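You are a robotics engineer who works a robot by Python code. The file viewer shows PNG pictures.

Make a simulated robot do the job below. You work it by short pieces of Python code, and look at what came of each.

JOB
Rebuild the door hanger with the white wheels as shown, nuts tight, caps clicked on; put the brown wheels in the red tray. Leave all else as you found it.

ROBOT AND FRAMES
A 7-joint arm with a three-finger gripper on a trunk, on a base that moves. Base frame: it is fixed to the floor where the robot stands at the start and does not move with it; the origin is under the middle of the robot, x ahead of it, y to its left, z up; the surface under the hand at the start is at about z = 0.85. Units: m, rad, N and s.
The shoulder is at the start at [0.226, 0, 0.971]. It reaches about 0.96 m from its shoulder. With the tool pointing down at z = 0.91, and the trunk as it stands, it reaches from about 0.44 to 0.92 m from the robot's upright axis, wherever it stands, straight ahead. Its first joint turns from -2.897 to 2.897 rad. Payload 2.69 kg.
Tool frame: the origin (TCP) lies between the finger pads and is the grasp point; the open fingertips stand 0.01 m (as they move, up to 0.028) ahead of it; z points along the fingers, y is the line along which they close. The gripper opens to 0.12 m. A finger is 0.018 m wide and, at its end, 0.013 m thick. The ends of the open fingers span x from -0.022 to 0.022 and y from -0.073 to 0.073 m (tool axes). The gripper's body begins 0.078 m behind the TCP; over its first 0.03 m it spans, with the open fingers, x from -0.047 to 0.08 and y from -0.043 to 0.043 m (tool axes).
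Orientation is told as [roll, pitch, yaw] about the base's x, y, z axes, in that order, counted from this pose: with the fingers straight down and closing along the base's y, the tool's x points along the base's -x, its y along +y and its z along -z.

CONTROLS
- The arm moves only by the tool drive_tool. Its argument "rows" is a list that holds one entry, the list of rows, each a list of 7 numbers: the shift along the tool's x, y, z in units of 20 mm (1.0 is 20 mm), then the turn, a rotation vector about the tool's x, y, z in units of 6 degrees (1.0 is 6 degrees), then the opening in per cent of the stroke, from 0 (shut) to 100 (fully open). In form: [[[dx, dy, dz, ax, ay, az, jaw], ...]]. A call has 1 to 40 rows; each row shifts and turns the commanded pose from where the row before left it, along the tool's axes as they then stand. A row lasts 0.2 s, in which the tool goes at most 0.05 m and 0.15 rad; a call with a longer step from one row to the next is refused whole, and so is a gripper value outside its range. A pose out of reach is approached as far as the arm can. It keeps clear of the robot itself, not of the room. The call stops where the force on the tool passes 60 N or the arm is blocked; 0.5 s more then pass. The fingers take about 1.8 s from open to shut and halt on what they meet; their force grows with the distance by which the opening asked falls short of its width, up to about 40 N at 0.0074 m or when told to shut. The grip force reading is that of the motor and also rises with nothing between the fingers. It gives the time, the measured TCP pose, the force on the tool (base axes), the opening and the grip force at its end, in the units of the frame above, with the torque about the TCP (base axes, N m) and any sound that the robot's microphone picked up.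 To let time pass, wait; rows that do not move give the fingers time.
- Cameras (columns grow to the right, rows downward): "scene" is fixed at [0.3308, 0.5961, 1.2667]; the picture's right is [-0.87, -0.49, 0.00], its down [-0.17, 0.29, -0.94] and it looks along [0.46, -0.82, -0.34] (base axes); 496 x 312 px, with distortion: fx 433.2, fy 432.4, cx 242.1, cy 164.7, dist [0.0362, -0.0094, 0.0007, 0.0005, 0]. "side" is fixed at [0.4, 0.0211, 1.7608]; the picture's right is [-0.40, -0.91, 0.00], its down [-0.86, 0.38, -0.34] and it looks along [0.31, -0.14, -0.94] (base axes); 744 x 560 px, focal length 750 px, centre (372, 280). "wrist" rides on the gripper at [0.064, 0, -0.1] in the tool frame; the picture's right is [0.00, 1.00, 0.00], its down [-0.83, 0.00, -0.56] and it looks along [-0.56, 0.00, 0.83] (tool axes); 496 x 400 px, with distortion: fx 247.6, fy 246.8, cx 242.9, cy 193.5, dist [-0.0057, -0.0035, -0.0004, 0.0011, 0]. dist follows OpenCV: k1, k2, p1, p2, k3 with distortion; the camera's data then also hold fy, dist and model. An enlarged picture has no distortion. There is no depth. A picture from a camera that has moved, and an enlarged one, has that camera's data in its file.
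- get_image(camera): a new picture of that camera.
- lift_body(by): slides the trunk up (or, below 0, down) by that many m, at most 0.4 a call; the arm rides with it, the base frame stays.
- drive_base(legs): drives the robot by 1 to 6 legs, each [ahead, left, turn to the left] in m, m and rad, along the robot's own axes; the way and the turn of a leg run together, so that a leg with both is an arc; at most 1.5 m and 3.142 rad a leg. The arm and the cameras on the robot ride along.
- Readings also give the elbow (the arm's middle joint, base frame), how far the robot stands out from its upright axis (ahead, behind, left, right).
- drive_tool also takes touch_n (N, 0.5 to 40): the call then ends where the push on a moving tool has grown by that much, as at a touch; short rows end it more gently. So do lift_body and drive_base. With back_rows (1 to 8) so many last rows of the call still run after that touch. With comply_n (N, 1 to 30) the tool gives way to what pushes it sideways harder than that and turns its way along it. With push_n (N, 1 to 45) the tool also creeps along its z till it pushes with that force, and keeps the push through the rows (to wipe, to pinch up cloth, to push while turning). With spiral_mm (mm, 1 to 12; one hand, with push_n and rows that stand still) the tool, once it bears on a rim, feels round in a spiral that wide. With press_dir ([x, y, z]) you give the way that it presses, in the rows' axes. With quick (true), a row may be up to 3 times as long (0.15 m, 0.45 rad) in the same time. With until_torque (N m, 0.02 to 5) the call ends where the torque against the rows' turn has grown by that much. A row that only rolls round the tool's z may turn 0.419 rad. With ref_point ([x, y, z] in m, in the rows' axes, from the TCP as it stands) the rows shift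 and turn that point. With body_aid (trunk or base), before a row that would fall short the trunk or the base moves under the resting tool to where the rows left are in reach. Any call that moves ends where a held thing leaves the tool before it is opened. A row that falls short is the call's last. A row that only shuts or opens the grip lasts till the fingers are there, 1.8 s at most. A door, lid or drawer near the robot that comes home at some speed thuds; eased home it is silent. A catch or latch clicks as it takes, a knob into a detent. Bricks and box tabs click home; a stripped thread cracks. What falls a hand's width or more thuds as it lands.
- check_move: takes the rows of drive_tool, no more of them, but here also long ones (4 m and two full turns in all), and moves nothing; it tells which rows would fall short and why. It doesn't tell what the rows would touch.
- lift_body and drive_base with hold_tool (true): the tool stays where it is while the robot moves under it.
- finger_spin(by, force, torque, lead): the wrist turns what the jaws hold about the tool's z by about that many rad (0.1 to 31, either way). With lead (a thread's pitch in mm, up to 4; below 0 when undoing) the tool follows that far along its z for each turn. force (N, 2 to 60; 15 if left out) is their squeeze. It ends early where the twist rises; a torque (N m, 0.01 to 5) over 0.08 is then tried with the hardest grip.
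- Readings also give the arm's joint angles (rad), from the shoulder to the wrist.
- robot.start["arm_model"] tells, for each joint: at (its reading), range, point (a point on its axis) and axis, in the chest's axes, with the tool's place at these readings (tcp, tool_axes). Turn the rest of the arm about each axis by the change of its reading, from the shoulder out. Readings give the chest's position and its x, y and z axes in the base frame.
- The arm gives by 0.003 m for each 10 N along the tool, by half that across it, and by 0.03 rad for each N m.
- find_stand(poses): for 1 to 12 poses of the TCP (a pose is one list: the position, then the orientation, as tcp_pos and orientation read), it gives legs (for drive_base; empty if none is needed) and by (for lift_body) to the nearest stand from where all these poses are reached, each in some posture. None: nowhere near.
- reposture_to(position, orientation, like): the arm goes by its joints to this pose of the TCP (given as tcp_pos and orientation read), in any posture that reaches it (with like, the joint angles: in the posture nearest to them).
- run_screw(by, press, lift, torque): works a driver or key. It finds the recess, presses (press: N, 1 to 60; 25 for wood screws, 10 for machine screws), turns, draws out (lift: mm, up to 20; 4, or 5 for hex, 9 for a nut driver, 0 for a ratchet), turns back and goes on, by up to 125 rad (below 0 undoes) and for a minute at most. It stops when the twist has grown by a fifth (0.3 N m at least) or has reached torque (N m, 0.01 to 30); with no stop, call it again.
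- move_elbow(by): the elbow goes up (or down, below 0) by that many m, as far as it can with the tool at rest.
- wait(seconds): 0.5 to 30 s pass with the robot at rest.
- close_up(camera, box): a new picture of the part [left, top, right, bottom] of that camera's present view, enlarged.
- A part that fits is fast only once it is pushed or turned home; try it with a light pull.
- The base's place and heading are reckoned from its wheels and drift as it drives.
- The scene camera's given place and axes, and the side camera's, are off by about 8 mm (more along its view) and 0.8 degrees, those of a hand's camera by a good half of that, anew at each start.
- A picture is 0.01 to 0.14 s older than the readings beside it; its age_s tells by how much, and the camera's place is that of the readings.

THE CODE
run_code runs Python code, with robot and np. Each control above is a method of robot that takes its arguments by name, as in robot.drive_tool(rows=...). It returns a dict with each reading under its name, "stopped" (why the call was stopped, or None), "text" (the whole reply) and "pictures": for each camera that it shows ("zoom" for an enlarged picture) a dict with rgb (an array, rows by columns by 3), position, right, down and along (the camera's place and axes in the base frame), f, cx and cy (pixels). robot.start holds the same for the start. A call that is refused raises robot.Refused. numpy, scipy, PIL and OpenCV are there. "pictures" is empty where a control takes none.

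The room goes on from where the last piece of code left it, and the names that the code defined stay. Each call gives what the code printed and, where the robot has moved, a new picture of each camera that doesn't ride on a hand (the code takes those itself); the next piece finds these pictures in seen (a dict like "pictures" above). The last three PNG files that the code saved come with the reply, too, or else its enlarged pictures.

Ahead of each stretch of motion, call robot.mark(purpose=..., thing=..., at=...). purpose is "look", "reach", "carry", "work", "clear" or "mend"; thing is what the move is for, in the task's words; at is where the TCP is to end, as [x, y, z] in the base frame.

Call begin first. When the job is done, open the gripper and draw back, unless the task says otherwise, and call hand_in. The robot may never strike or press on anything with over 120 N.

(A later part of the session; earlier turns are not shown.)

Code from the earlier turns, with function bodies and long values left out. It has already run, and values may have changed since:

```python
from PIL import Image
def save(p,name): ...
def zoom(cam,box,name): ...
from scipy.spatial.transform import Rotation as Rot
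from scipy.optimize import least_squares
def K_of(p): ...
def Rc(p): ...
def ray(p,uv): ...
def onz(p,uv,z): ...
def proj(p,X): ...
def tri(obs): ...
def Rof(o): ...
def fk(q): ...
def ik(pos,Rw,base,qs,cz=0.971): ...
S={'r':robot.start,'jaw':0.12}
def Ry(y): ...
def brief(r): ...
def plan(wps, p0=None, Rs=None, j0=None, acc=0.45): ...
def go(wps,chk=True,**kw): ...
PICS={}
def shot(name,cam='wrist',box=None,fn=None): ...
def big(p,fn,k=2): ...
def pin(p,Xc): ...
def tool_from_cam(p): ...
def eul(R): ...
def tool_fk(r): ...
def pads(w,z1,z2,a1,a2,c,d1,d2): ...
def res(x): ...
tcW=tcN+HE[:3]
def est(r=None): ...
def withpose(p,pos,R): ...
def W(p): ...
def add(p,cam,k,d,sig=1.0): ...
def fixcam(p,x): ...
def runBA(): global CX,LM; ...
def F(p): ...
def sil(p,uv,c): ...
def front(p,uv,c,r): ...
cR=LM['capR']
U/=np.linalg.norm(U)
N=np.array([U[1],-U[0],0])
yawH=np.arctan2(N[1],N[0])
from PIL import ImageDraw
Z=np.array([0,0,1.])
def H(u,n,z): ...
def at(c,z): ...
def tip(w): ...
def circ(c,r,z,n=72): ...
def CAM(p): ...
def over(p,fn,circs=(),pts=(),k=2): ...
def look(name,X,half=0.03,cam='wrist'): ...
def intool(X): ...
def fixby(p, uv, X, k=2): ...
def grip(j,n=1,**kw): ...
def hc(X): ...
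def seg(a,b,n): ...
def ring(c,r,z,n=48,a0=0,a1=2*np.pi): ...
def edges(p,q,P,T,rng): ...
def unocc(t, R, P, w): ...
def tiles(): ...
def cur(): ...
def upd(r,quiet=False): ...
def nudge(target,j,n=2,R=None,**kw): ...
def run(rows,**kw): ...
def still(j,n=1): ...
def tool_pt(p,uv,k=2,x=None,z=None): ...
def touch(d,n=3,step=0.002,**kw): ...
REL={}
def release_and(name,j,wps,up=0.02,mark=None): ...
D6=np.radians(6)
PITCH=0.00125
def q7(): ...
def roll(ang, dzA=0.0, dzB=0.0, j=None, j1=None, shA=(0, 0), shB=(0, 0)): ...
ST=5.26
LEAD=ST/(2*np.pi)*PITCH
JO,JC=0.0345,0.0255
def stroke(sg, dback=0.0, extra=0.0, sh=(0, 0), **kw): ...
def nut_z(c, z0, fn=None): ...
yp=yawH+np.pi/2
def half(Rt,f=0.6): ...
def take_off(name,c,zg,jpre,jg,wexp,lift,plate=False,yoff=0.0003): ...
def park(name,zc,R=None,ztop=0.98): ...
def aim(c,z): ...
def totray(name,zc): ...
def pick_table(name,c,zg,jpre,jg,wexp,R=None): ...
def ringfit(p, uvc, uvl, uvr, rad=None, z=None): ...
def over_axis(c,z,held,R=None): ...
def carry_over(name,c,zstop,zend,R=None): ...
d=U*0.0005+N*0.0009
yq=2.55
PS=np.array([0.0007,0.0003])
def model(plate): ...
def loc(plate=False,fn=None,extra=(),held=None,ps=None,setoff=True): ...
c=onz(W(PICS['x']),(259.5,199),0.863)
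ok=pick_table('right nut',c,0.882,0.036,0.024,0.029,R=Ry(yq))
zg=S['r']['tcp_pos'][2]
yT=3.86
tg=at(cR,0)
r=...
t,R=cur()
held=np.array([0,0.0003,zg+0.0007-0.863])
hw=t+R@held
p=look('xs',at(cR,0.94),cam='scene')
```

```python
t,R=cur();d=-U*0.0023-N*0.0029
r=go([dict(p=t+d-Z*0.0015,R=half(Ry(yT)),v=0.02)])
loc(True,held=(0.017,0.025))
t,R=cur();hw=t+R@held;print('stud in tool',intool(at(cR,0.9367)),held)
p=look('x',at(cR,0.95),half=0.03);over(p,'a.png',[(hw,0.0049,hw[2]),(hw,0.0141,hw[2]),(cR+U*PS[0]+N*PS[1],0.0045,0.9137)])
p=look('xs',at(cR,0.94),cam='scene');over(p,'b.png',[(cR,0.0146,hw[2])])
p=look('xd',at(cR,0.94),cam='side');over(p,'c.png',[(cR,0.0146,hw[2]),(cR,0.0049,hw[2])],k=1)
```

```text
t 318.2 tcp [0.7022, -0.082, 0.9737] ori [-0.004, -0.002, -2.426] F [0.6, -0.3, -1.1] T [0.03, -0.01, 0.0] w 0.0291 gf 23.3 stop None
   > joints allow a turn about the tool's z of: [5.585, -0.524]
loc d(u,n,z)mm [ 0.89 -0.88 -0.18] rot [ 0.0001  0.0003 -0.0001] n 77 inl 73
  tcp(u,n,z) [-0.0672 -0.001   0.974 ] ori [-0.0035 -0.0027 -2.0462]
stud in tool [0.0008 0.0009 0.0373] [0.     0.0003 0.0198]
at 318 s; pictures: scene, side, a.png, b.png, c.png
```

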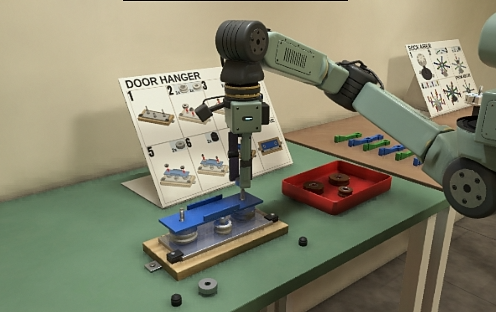

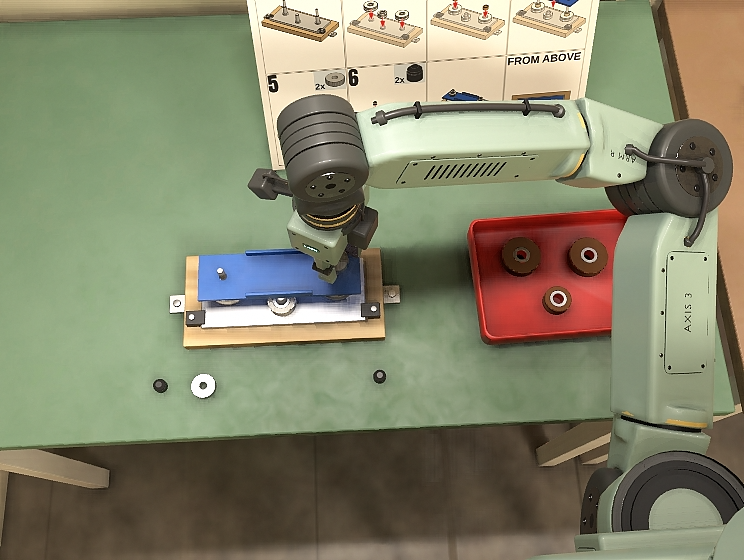

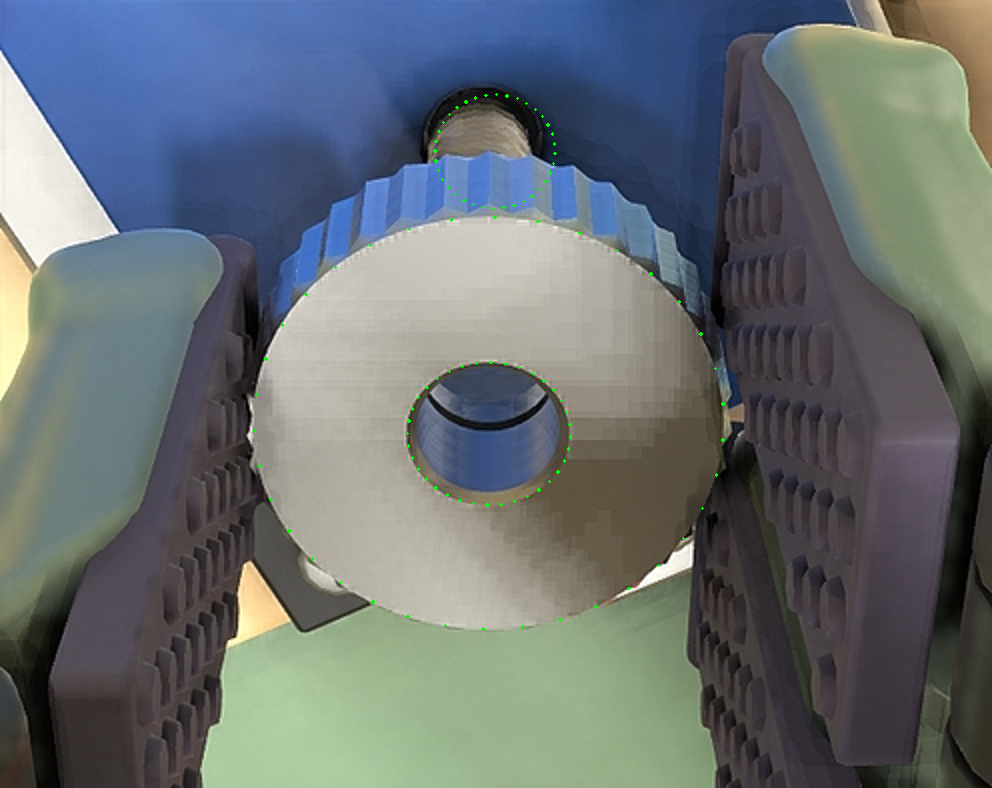

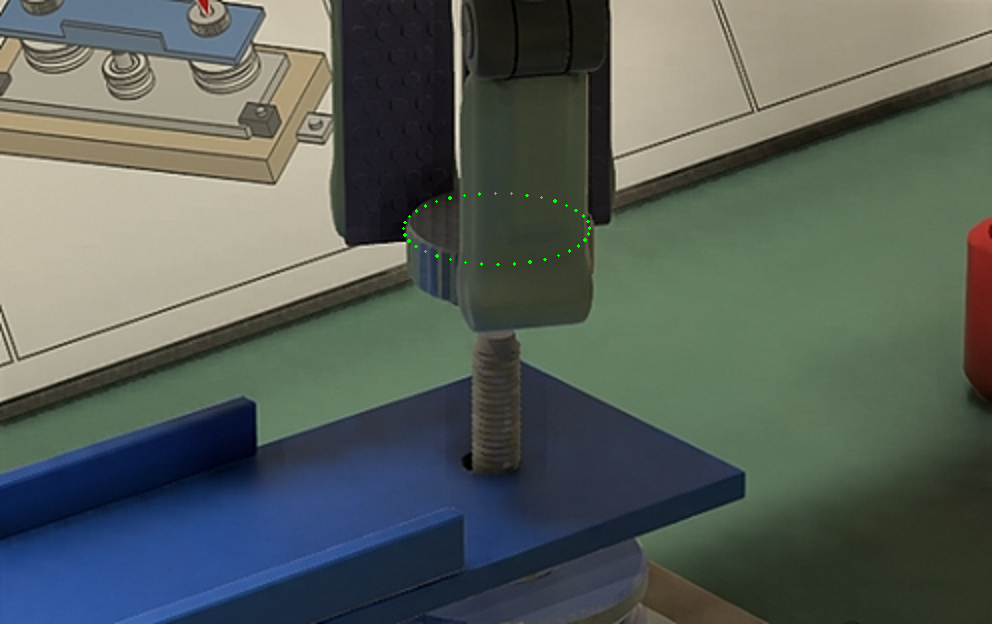

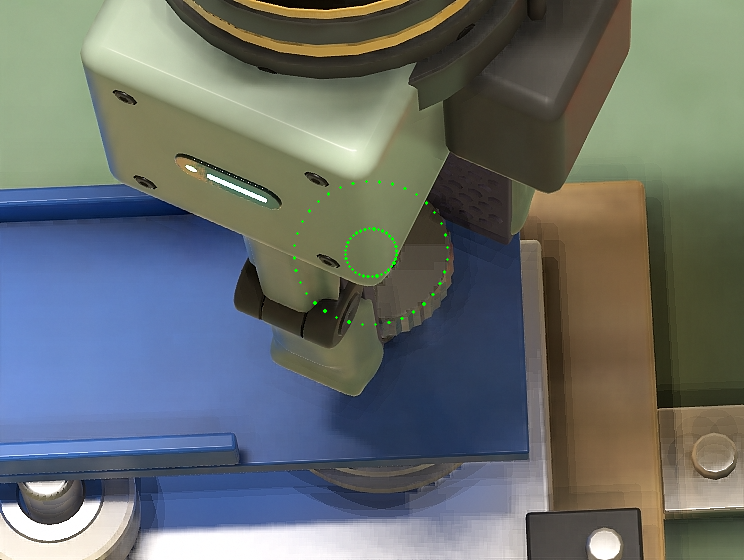

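```python
t,R=cur();d=R@np.array([0.0004,-0.0004,0])
r=go([dict(p=t+d-Z*0.002,v=0.012),dict(p=t+d-Z*0.010,v=0.01),dict(p=t+d-Z*0.018,v=0.018),dict(p=t+d-Z*0.029,v=0.01)],touch_n=5)
nut_z(cR,0.9312,'b.png');p=look('x',at(cR,0.93));over(p,'a.png')
```

```text
t 321.0 tcp [0.7022, -0.0812, 0.9499] ori [-0.006, 0.0, -2.426] F [1.9, 3.9, 0.6] T [0.11, -0.02, -0.04] w 0.0288 gf 22.9 stop stopped in row 12: the force on the tool changed by as much as was asked; the commanded pose now lies on the row's line, as far along as the tool got
   > joints allow a turn about the tool's z of: [5.585, -0.524]
   > stopped in row 12: the force on the tool changed by as much as was asked; the commanded pose now lies on the row's line, as far along as the tool got
at 321 s; pictures: scene, side, b.png, a.png
```

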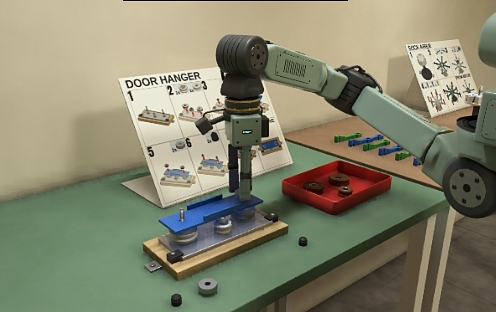

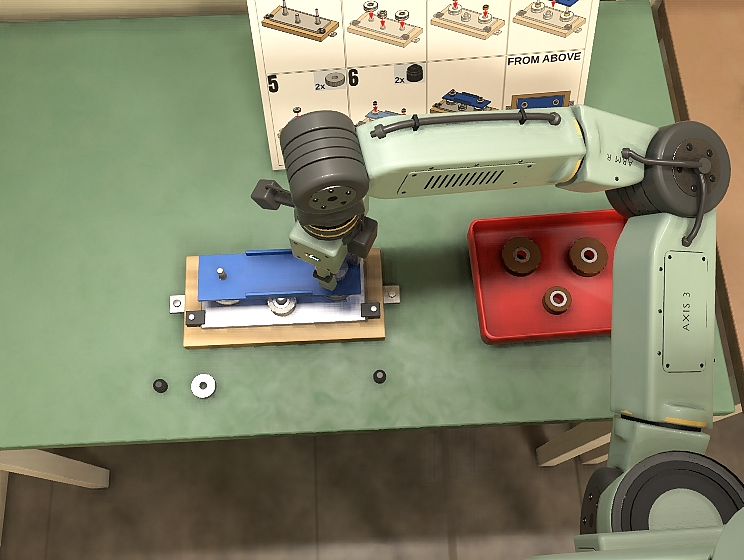

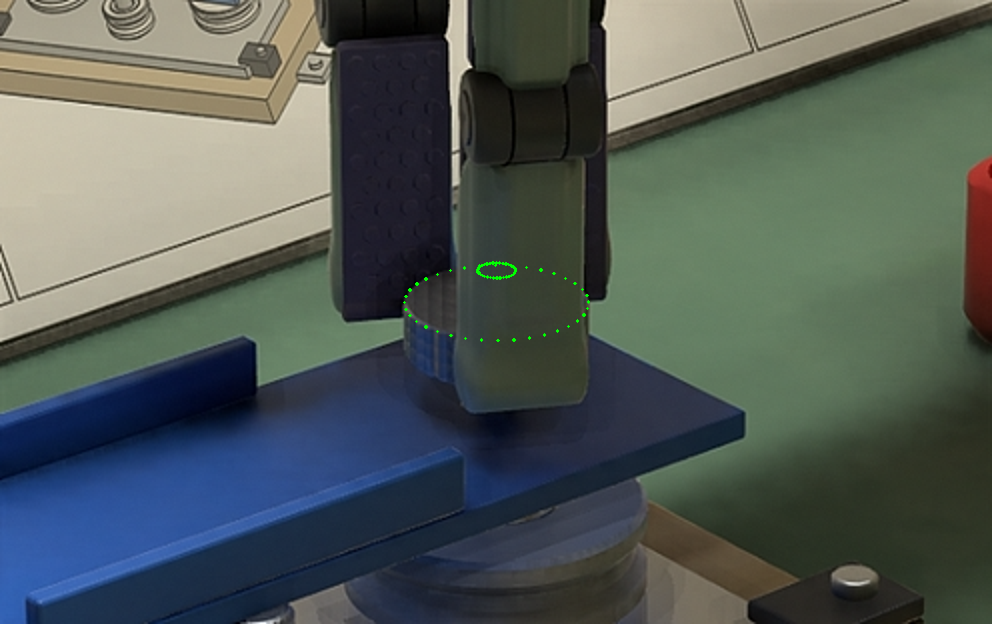

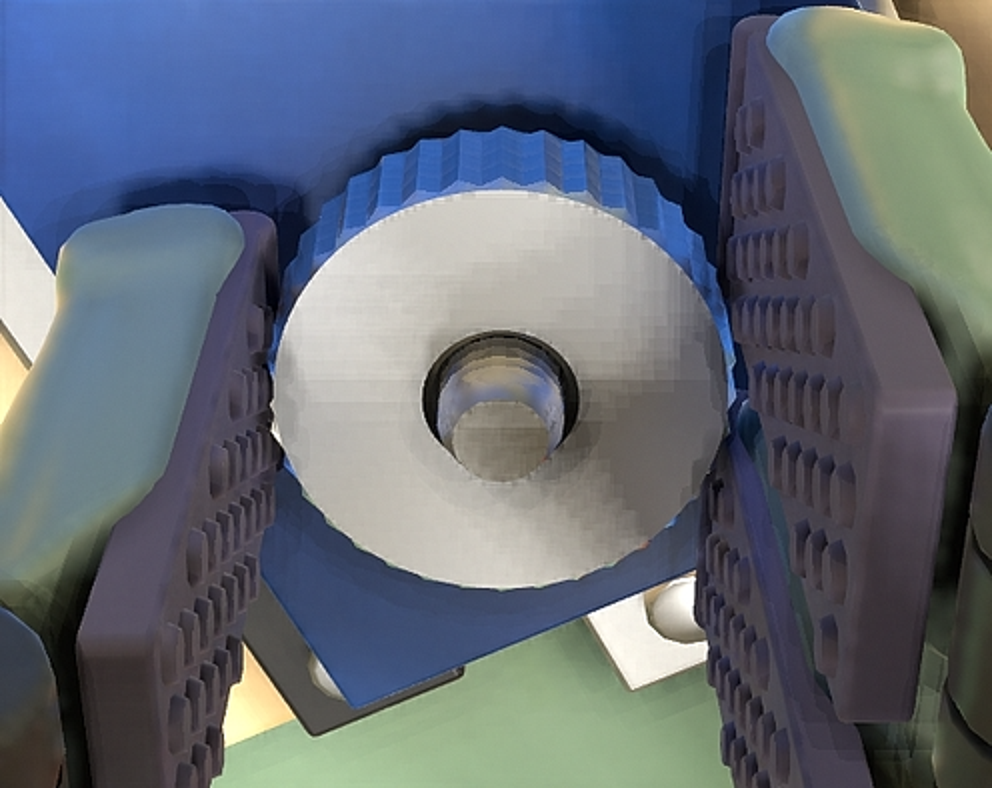

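```python
robot.mark(purpose='work',thing='right nut: screw tight',at=at(cR,0.95).tolist())
t,R=cur();sh=R.T@np.array([0.0003,0.0006,0])
r=run(roll(ST,-LEAD/2-0.0003,-LEAD/2,JC,shA=sh[:2]),until_torque=0.2);print(r['joint angles'])
nut_z(cR,0.9309-LEAD,'b.png');p=look('x',at(cR,0.93));over(p,'a.png')
```

```text
t 324.2 tcp [0.7018, -0.0803, 0.9494] ori [-0.009, -0.005, -1.403] F [-3.1, -1.3, -5.8] T [-0.04, 0.07, 0.02] w 0.0288 gf 16.0 stop None
   > joints allow a turn about the tool's z of: [0.349, -5.76]
[0.279, 2.009, -1.311, 1.854, 2.072, -1.684, 2.702]
at 324 s; pictures: scene, side, b.png, a.png
```

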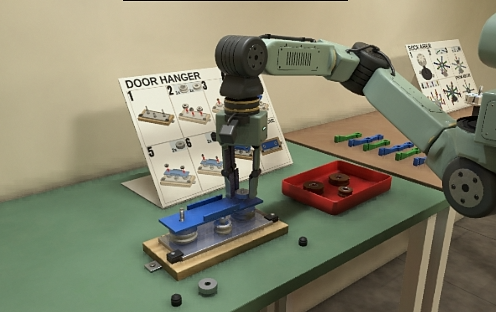

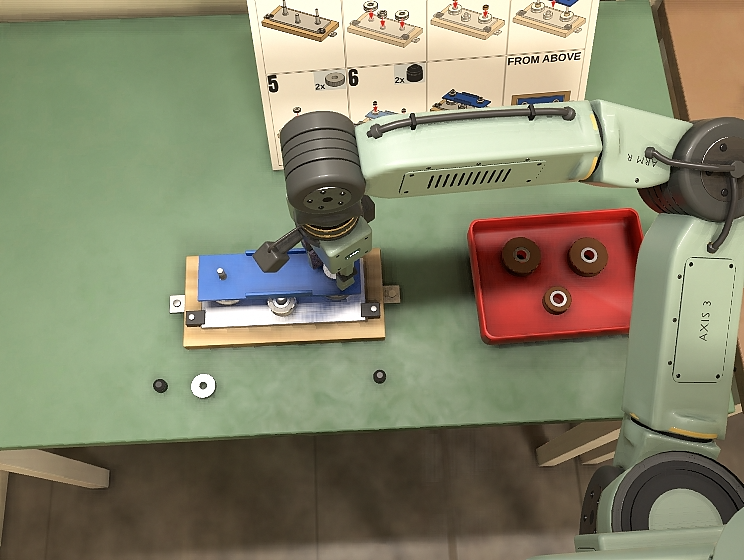

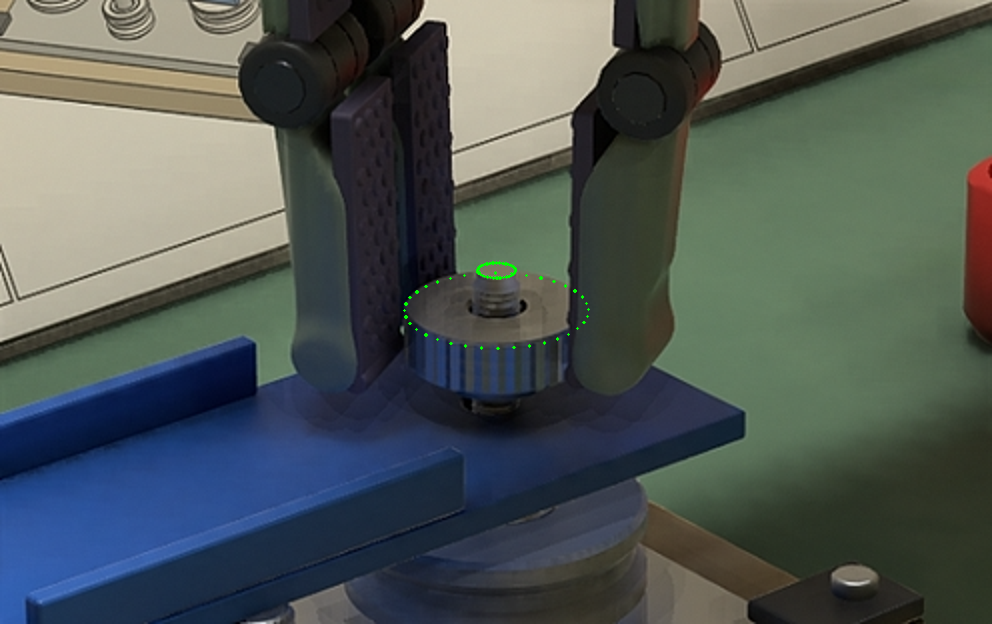

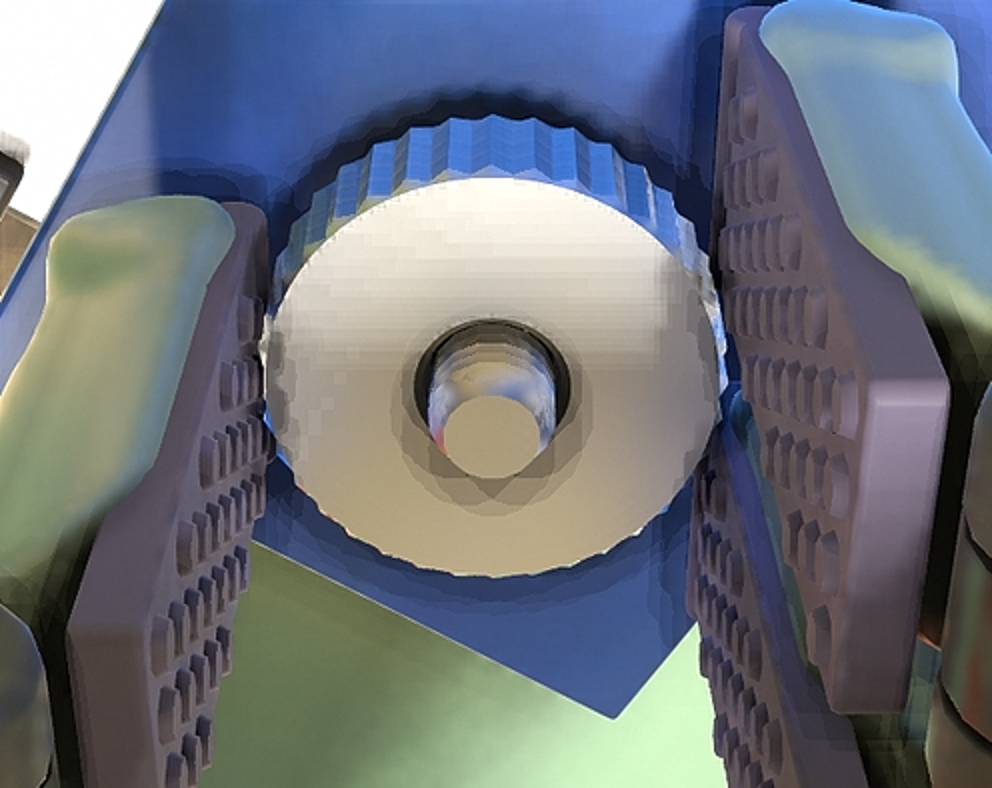

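```python
def tstroke(dback,tq=0.15):
    rows=still(JO)+roll(-ST,max(dback,0),min(dback,0),JO)+still(JC)
    r=robot.drive_tool(rows=[rows]);S['jaw']=JC;upd(r,True);f0=r['contact_force'];y0=r['joint angles'][6]
    r=robot.drive_tool(rows=[roll(ST,-LEAD/2,-LEAD/2,JC)],until_torque=tq);upd(r,True)
    print('t',r['time_s'],'tcp',r['tcp_pos'],'F0',f0,'F',r['contact_force'],'T',r['ft_torque'],'w',r['width'],'q7',y0,r['joint angles'][6],r['stopped'],[l for l in r['text'].split('\n') if 'heard' in l])
    return r
zn=0.9298
for k in range(2):
    r=tstroke(LEAD-0.0006);zn-=LEAD
    if r['stopped'] or np.linalg.norm(r['contact_force'])>12: break
nut_z(cR,zn,'b.png');print(zn)
```

```text
t 332.1 tcp [0.7016, -0.0798, 0.9493] F0 [0.9, 0.3, -0.7] F [-1.1, -0.2, -0.2] T [-0.03, -0.02, 0.04] w 0.0294 q7 -2.489 2.695 None []
t 340.0 tcp [0.7017, -0.0812, 0.9513] F0 [-0.9, -0.2, 0.5] F [0.0, 1.4, 2.3] T [-0.04, -0.03, 0.02] w 0.0288 q7 -2.496 2.691 None []
0.9277071124983416
at 340 s; pictures: scene, side, b.png
```

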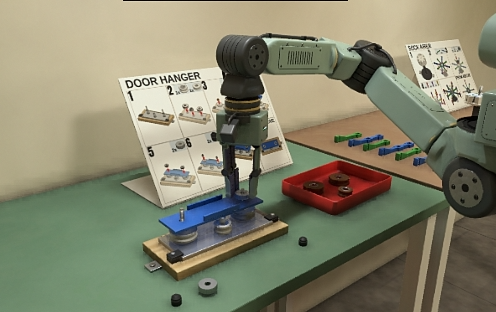

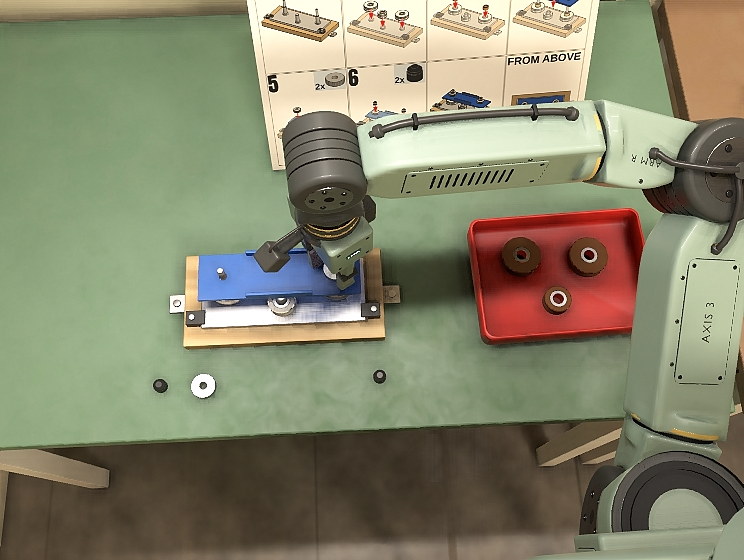

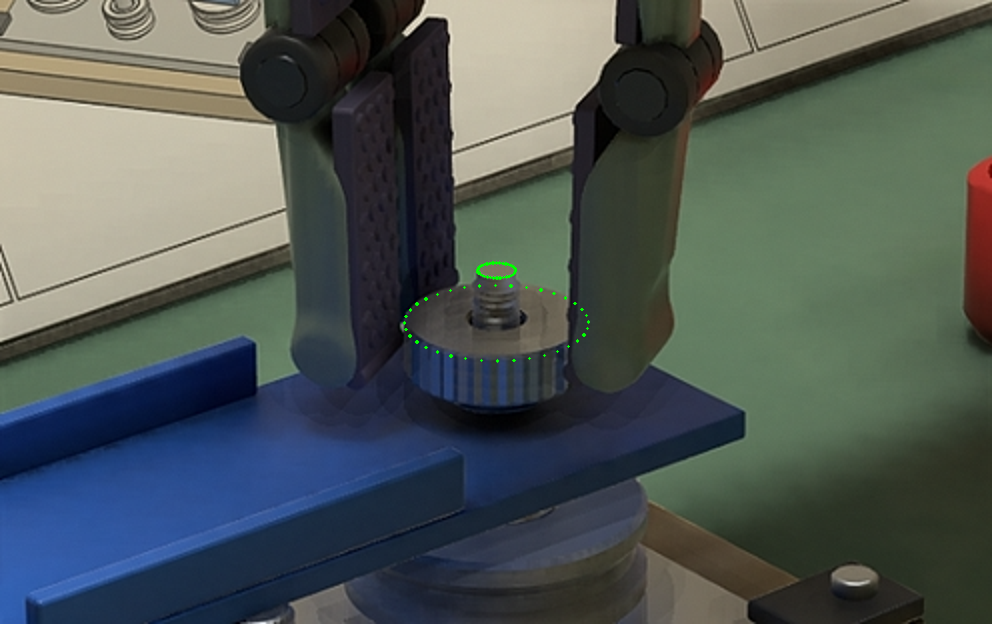

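```python
r=tstroke(LEAD-0.0002,0.12)
nut_z(cR,0.9266,'b.png')
```

```text
t 348.1 tcp [0.7018, -0.0807, 0.9489] F0 [-1.1, 0.8, -0.4] F [-0.8, 0.0, -0.6] T [0.01, 0.07, -0.03] w 0.0286 q7 -2.503 2.704 None []
at 348 s; pictures: scene, side, b.png
```

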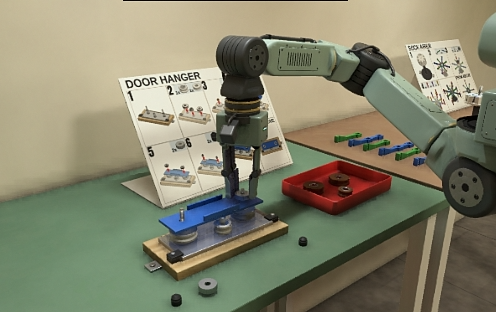

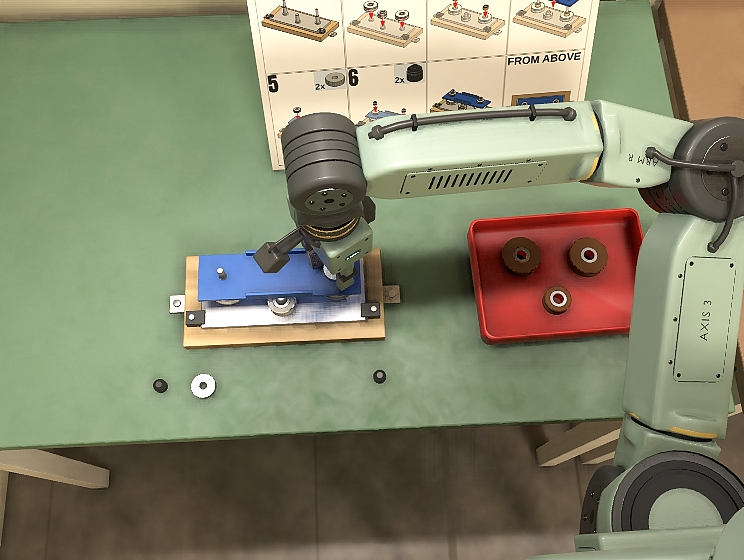

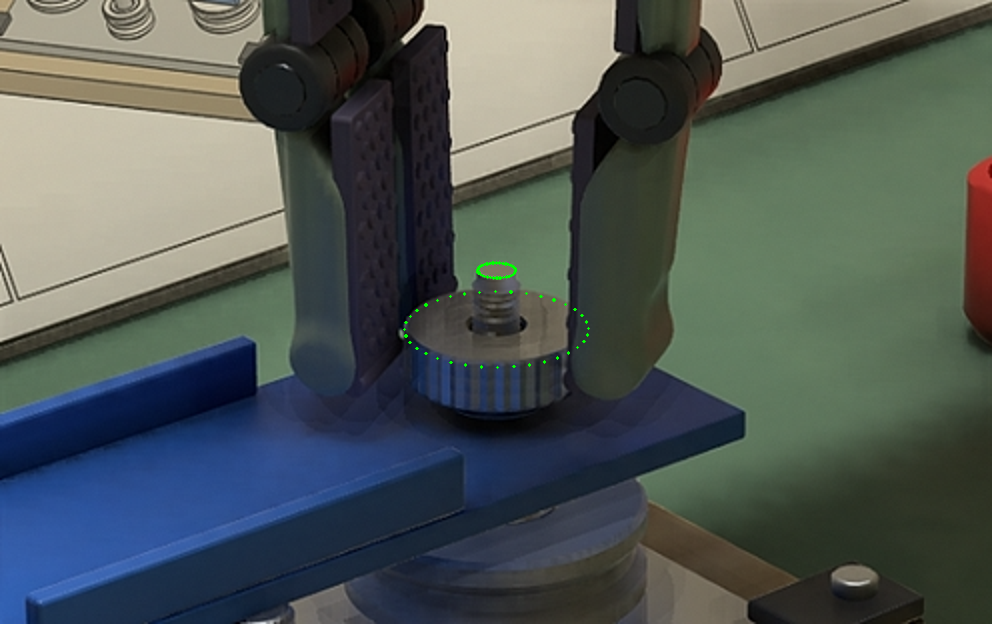

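```python
JF=0.023
r=run(still(JO)+roll(-3.6,0.0008,0,JO)+still(JF))
def slow(n,a,j,tq):
    rows=[[0,0,float(a/(2*np.pi)*PITCH/0.02),0,0,float(a/D6),j/0.12*100]]*n
    r=run(rows,until_torque=tq);print('q7',r['joint angles'][6]);return r
print(q7());r=slow(25,0.14,JF,0.2)
nut_z(cR,0.9266,'b.png')
```

```text
t 352.1 tcp [0.7025, -0.0807, 0.9515] ori [0.004, 0.0, 2.199] F [-3.6, -1.3, -0.1] T [0.0, 0.04, -0.02] w 0.0286 gf 23.2 stop None
   > joints allow a turn about the tool's z of: [3.84, -2.094]
-0.831
t 357.5 tcp [0.7023, -0.0807, 0.9512] ori [-0.005, -0.002, -1.299] F [-4.3, -1.2, -0.6] T [-0.05, 0.15, 0.03] w 0.0286 gf 23.6 stop None
   > joints allow a turn about the tool's z of: [0.349, -5.585]
q7 2.616
at 358 s; pictures: scene, side, b.png
```

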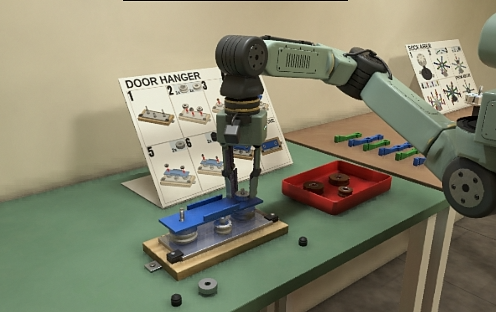

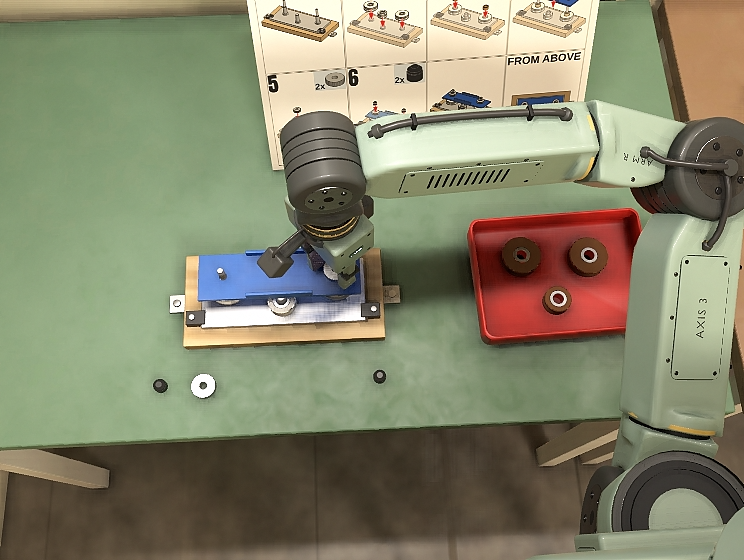

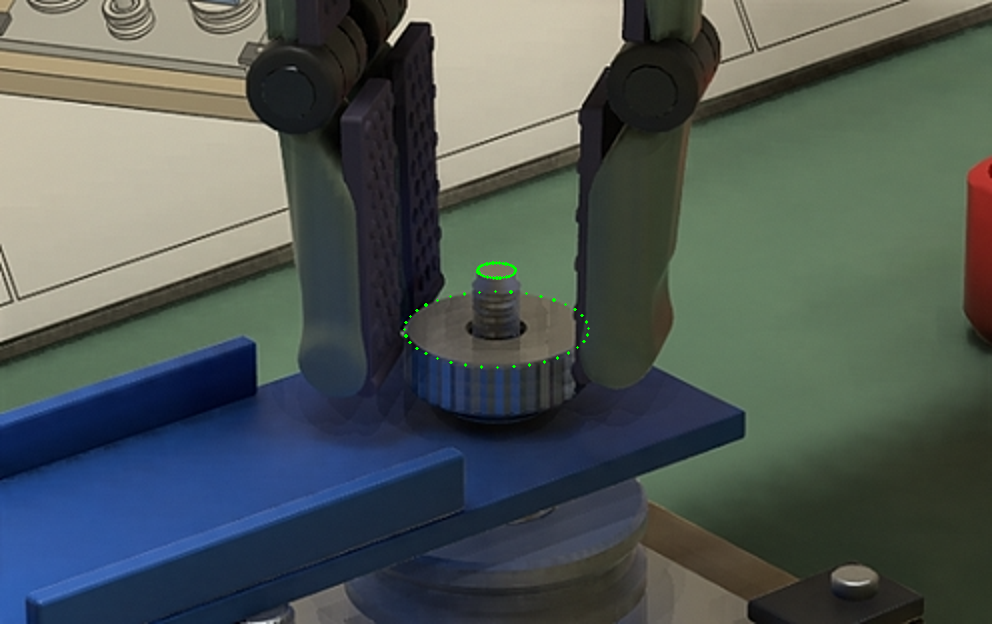

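```python
t,R=cur()
r=run(still(JO)+roll(-2.6,0.0002,0,JO,shA=(R.T@np.array([-0.0005,-0.0002,0]))[:2])+still(JF))
print(q7());r=slow(21,0.12,JF,0.2)
nut_z(cR,0.9266,'b.png')
```

```text
t 361.9 tcp [0.7032, -0.0804, 0.9511] ori [0.003, 0.001, 1.304] F [-0.1, 0.3, 0.5] T [-0.03, 0.01, -0.01] w 0.0286 gf 23.4 stop None
   > joints allow a turn about the tool's z of: [2.967, -3.142]
0.059
t 365.5 tcp [0.7012, -0.0808, 0.9513] ori [-0.003, 0.001, 0.089] F [-0.5, 0.3, 0.4] T [0.04, 0.05, -0.13] w 0.0293 gf 22.8 stop stopped in row 12: the torque grew by the amount asked; the commanded pose is now the measured one
   > joints allow a turn about the tool's z of: [1.745, -4.189]
   > stopped in row 12: the torque grew by the amount asked; the commanded pose is now the measured one
q7 1.229
at 365 s; pictures: scene, side, b.png
```

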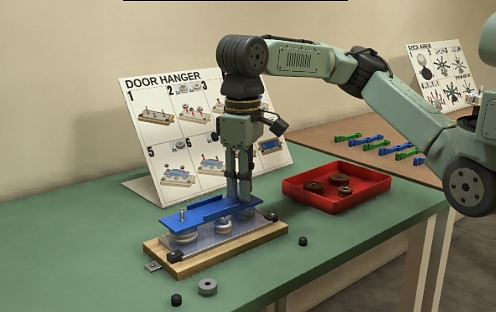

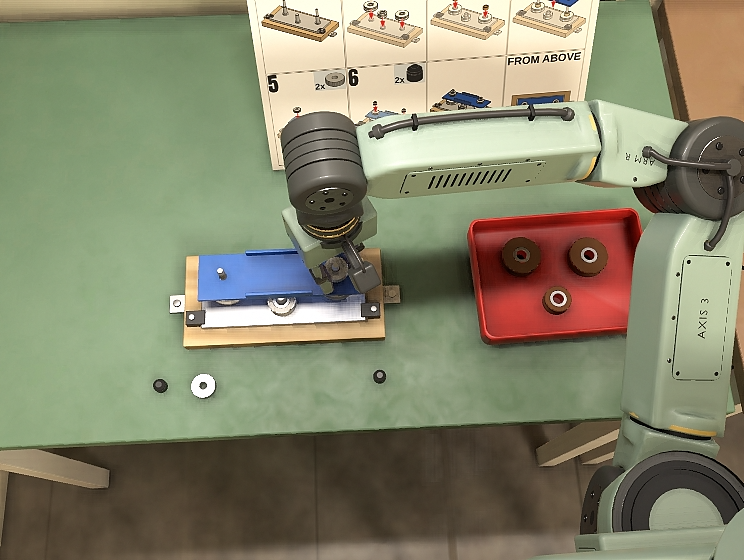

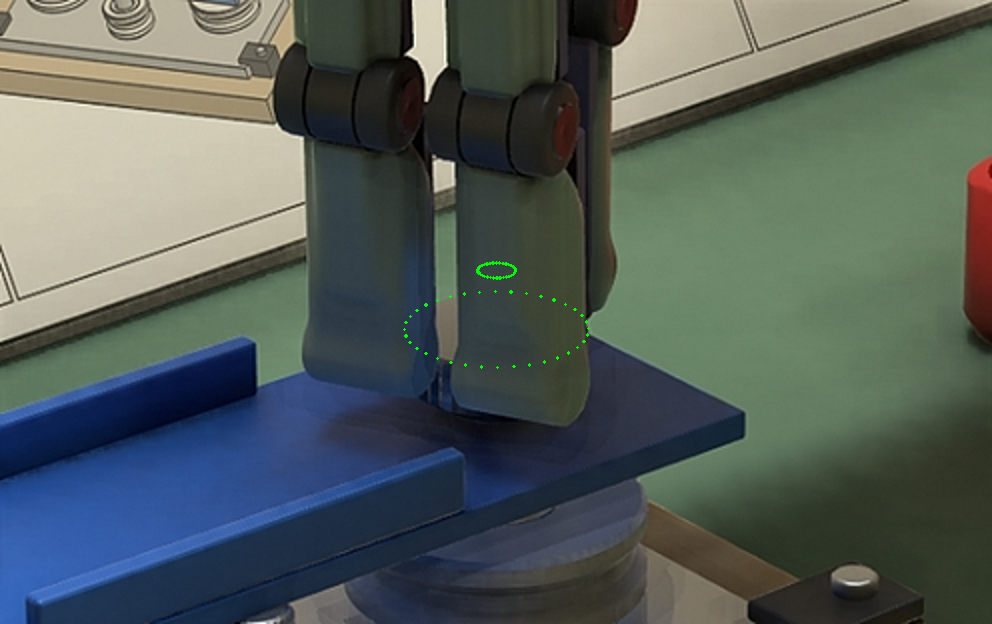

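```python
J=JF/0.12*100
for a in (0.015,0.012,0.012,0.012):
    r=run([[0,0,0,0,0,a/D6,J]])
    if r['ft_torque'][2]>0.24: break
```

```text
t 365.9 tcp [0.7012, -0.0808, 0.9513] ori [-0.002, 0.005, 0.085] F [0.5, 0.0, 0.1] T [0.0, 0.01, 0.16] w 0.0293 gf 22.0 stop None
   > joints allow a turn about the tool's z of: [1.745, -4.363]
t 366.3 tcp [0.7011, -0.0808, 0.9513] ori [-0.002, 0.004, 0.07] F [1.1, -0.9, 0.0] T [0.01, 0.01, 0.15] w 0.0293 gf 23.0 stop None
   > joints allow a turn about the tool's z of: [1.745, -4.363]
t 366.7 tcp [0.7011, -0.0808, 0.9513] ori [-0.002, 0.003, 0.059] F [-0.3, 0.6, -0.7] T [0.03, -0.01, 0.15] w 0.0293 gf 23.8 stop None
   > joints allow a turn about the tool's z of: [1.745, -4.363]
t 367.1 tcp [0.701, -0.0807, 0.9513] ori [-0.003, 0.004, 0.046] F [0.4, -0.2, 1.7] T [-0.04, -0.02, 0.16] w 0.0293 gf 23.3 stop None
   > joints allow a turn about the tool's z of: [1.745, -4.363]
at 367 s; pictures: scene, side
```

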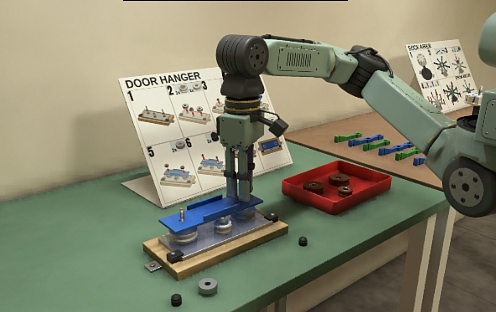

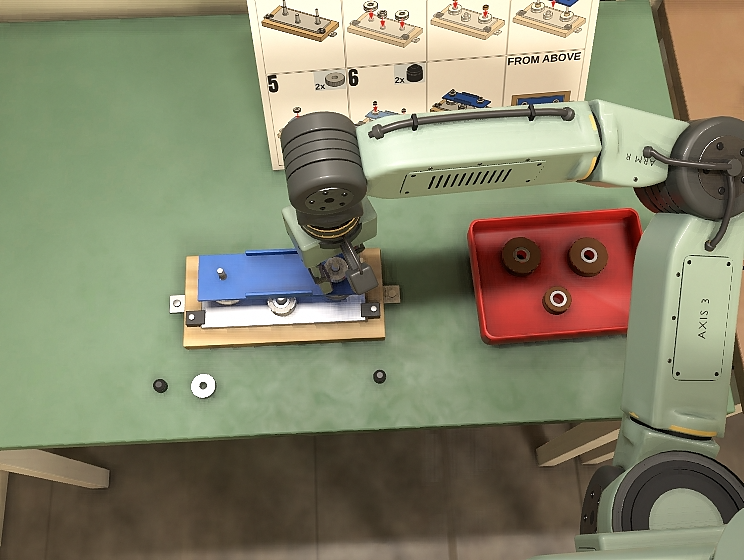

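```python
bx=[205,128,288,195]
pa=shot('na',box=bx);over(pa,'a.png')
for k in range(2):
    r=run([[0,0,0,0,0,0.06/D6,J]]*2)
    if r['ft_torque'][2]>0.24: break
pb=shot('nb',box=bx);over(pb,'b.png')
```

```text
t 367.9 tcp [0.7013, -0.0806, 0.9512] ori [-0.001, 0.005, -0.075] F [-2.7, 0.0, 2.3] T [-0.01, 0.11, 0.1] w 0.0287 gf 23.0 stop None
   > joints allow a turn about the tool's z of: [1.571, -4.363]
t 369.2 tcp [0.703, -0.0801, 0.9511] ori [-0.004, 0.006, -0.196] F [-0.8, 0.6, -2.1] T [-0.02, 0.02, 0.06] w 0.0291 gf 22.4 stop None
   > joints allow a turn about the tool's z of: [1.571, -4.538]
at 369 s; pictures: scene, side, a.png, b.png
```

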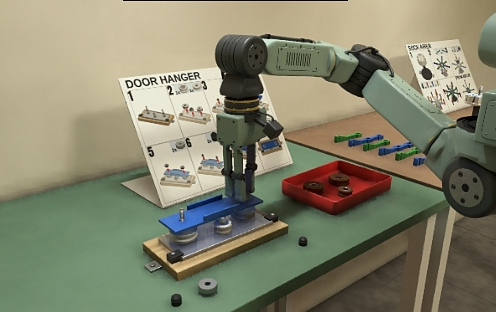

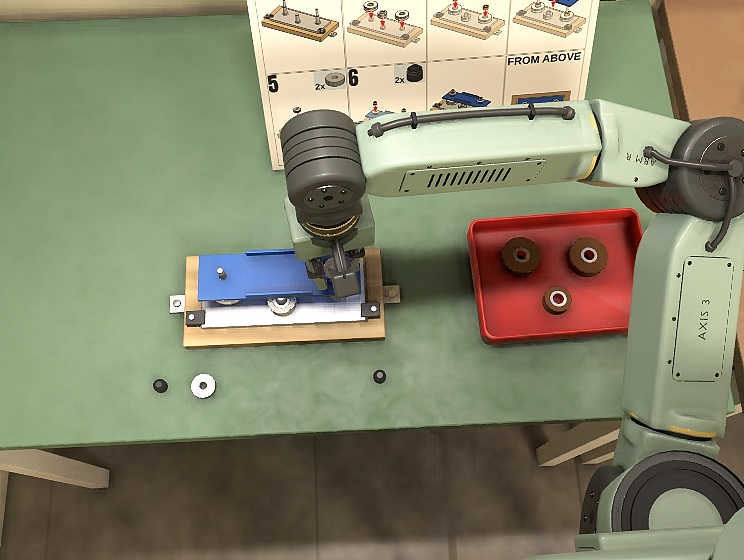

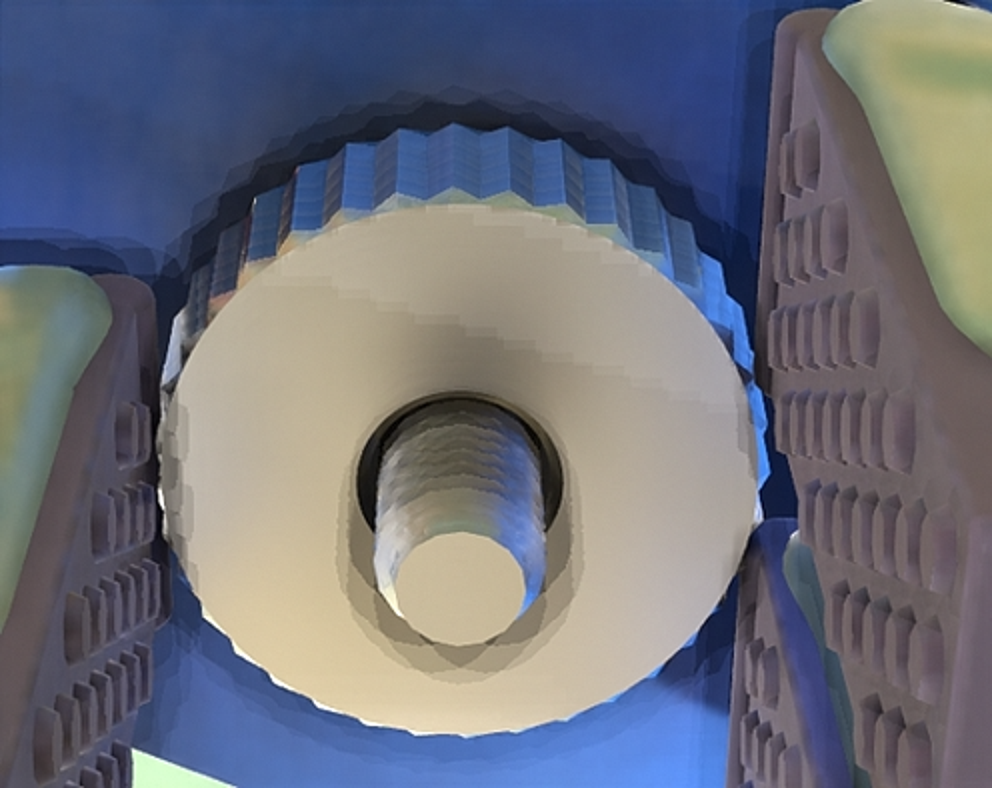

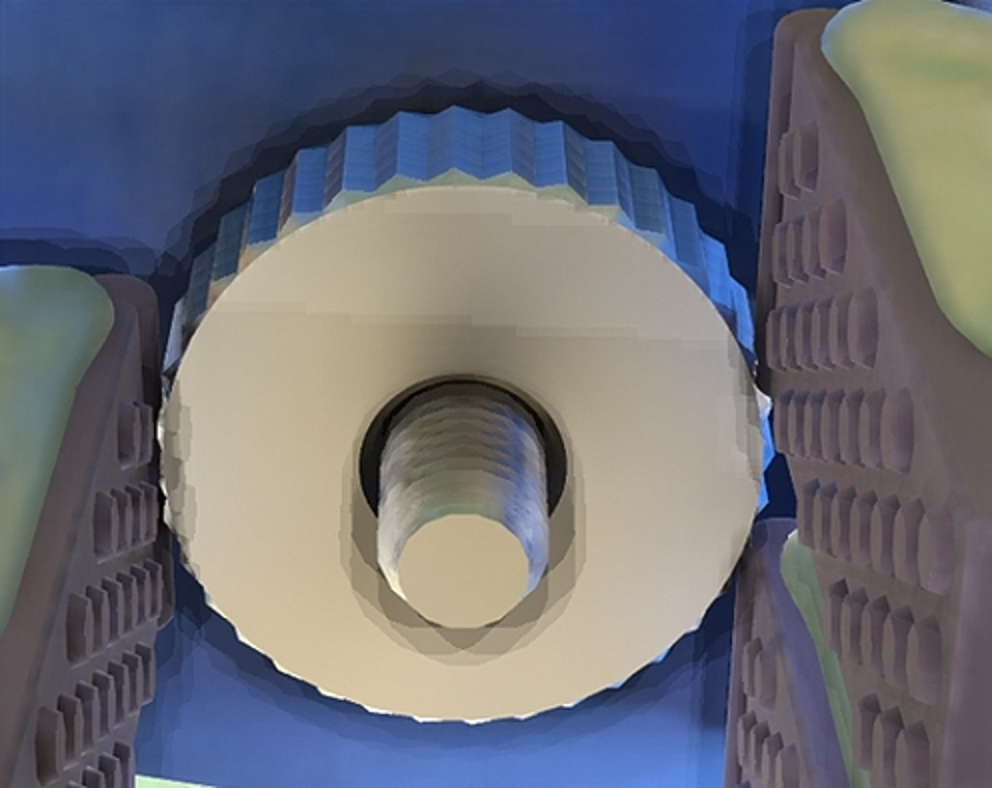

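```python
JH=0.020
r=run(still(0.032)+[[0.02,0,0.125,0,0,0,0.032/0.12*100]]+still(JH))
pa=shot('na',box=bx);over(pa,'a.png')
r=run([[0,0,0,0,0,0.024/D6,JH/0.12*100]]*4,until_torque=0.4)
pb=shot('nb',box=bx);over(pb,'b.png')
```

```text
t 370.7 tcp [0.7018, -0.0811, 0.9493] ori [-0.006, 0.006, -0.198] F [1.4, -2.9, 0.4] T [0.0, 0.02, 0.03] w 0.0289 gf 38.7 stop None
   > joints allow a turn about the tool's z of: [1.571, -4.538]
t 372.6 tcp [0.7018, -0.0811, 0.9491] ori [-0.008, -0.003, -0.285] F [1.9, -2.7, 4.2] T [-0.07, -0.03, 0.27] w 0.0289 gf 38.7 stop None
   > joints allow a turn about the tool's z of: [1.396, -4.712]
at 373 s; pictures: scene, side, a.png, b.png
```

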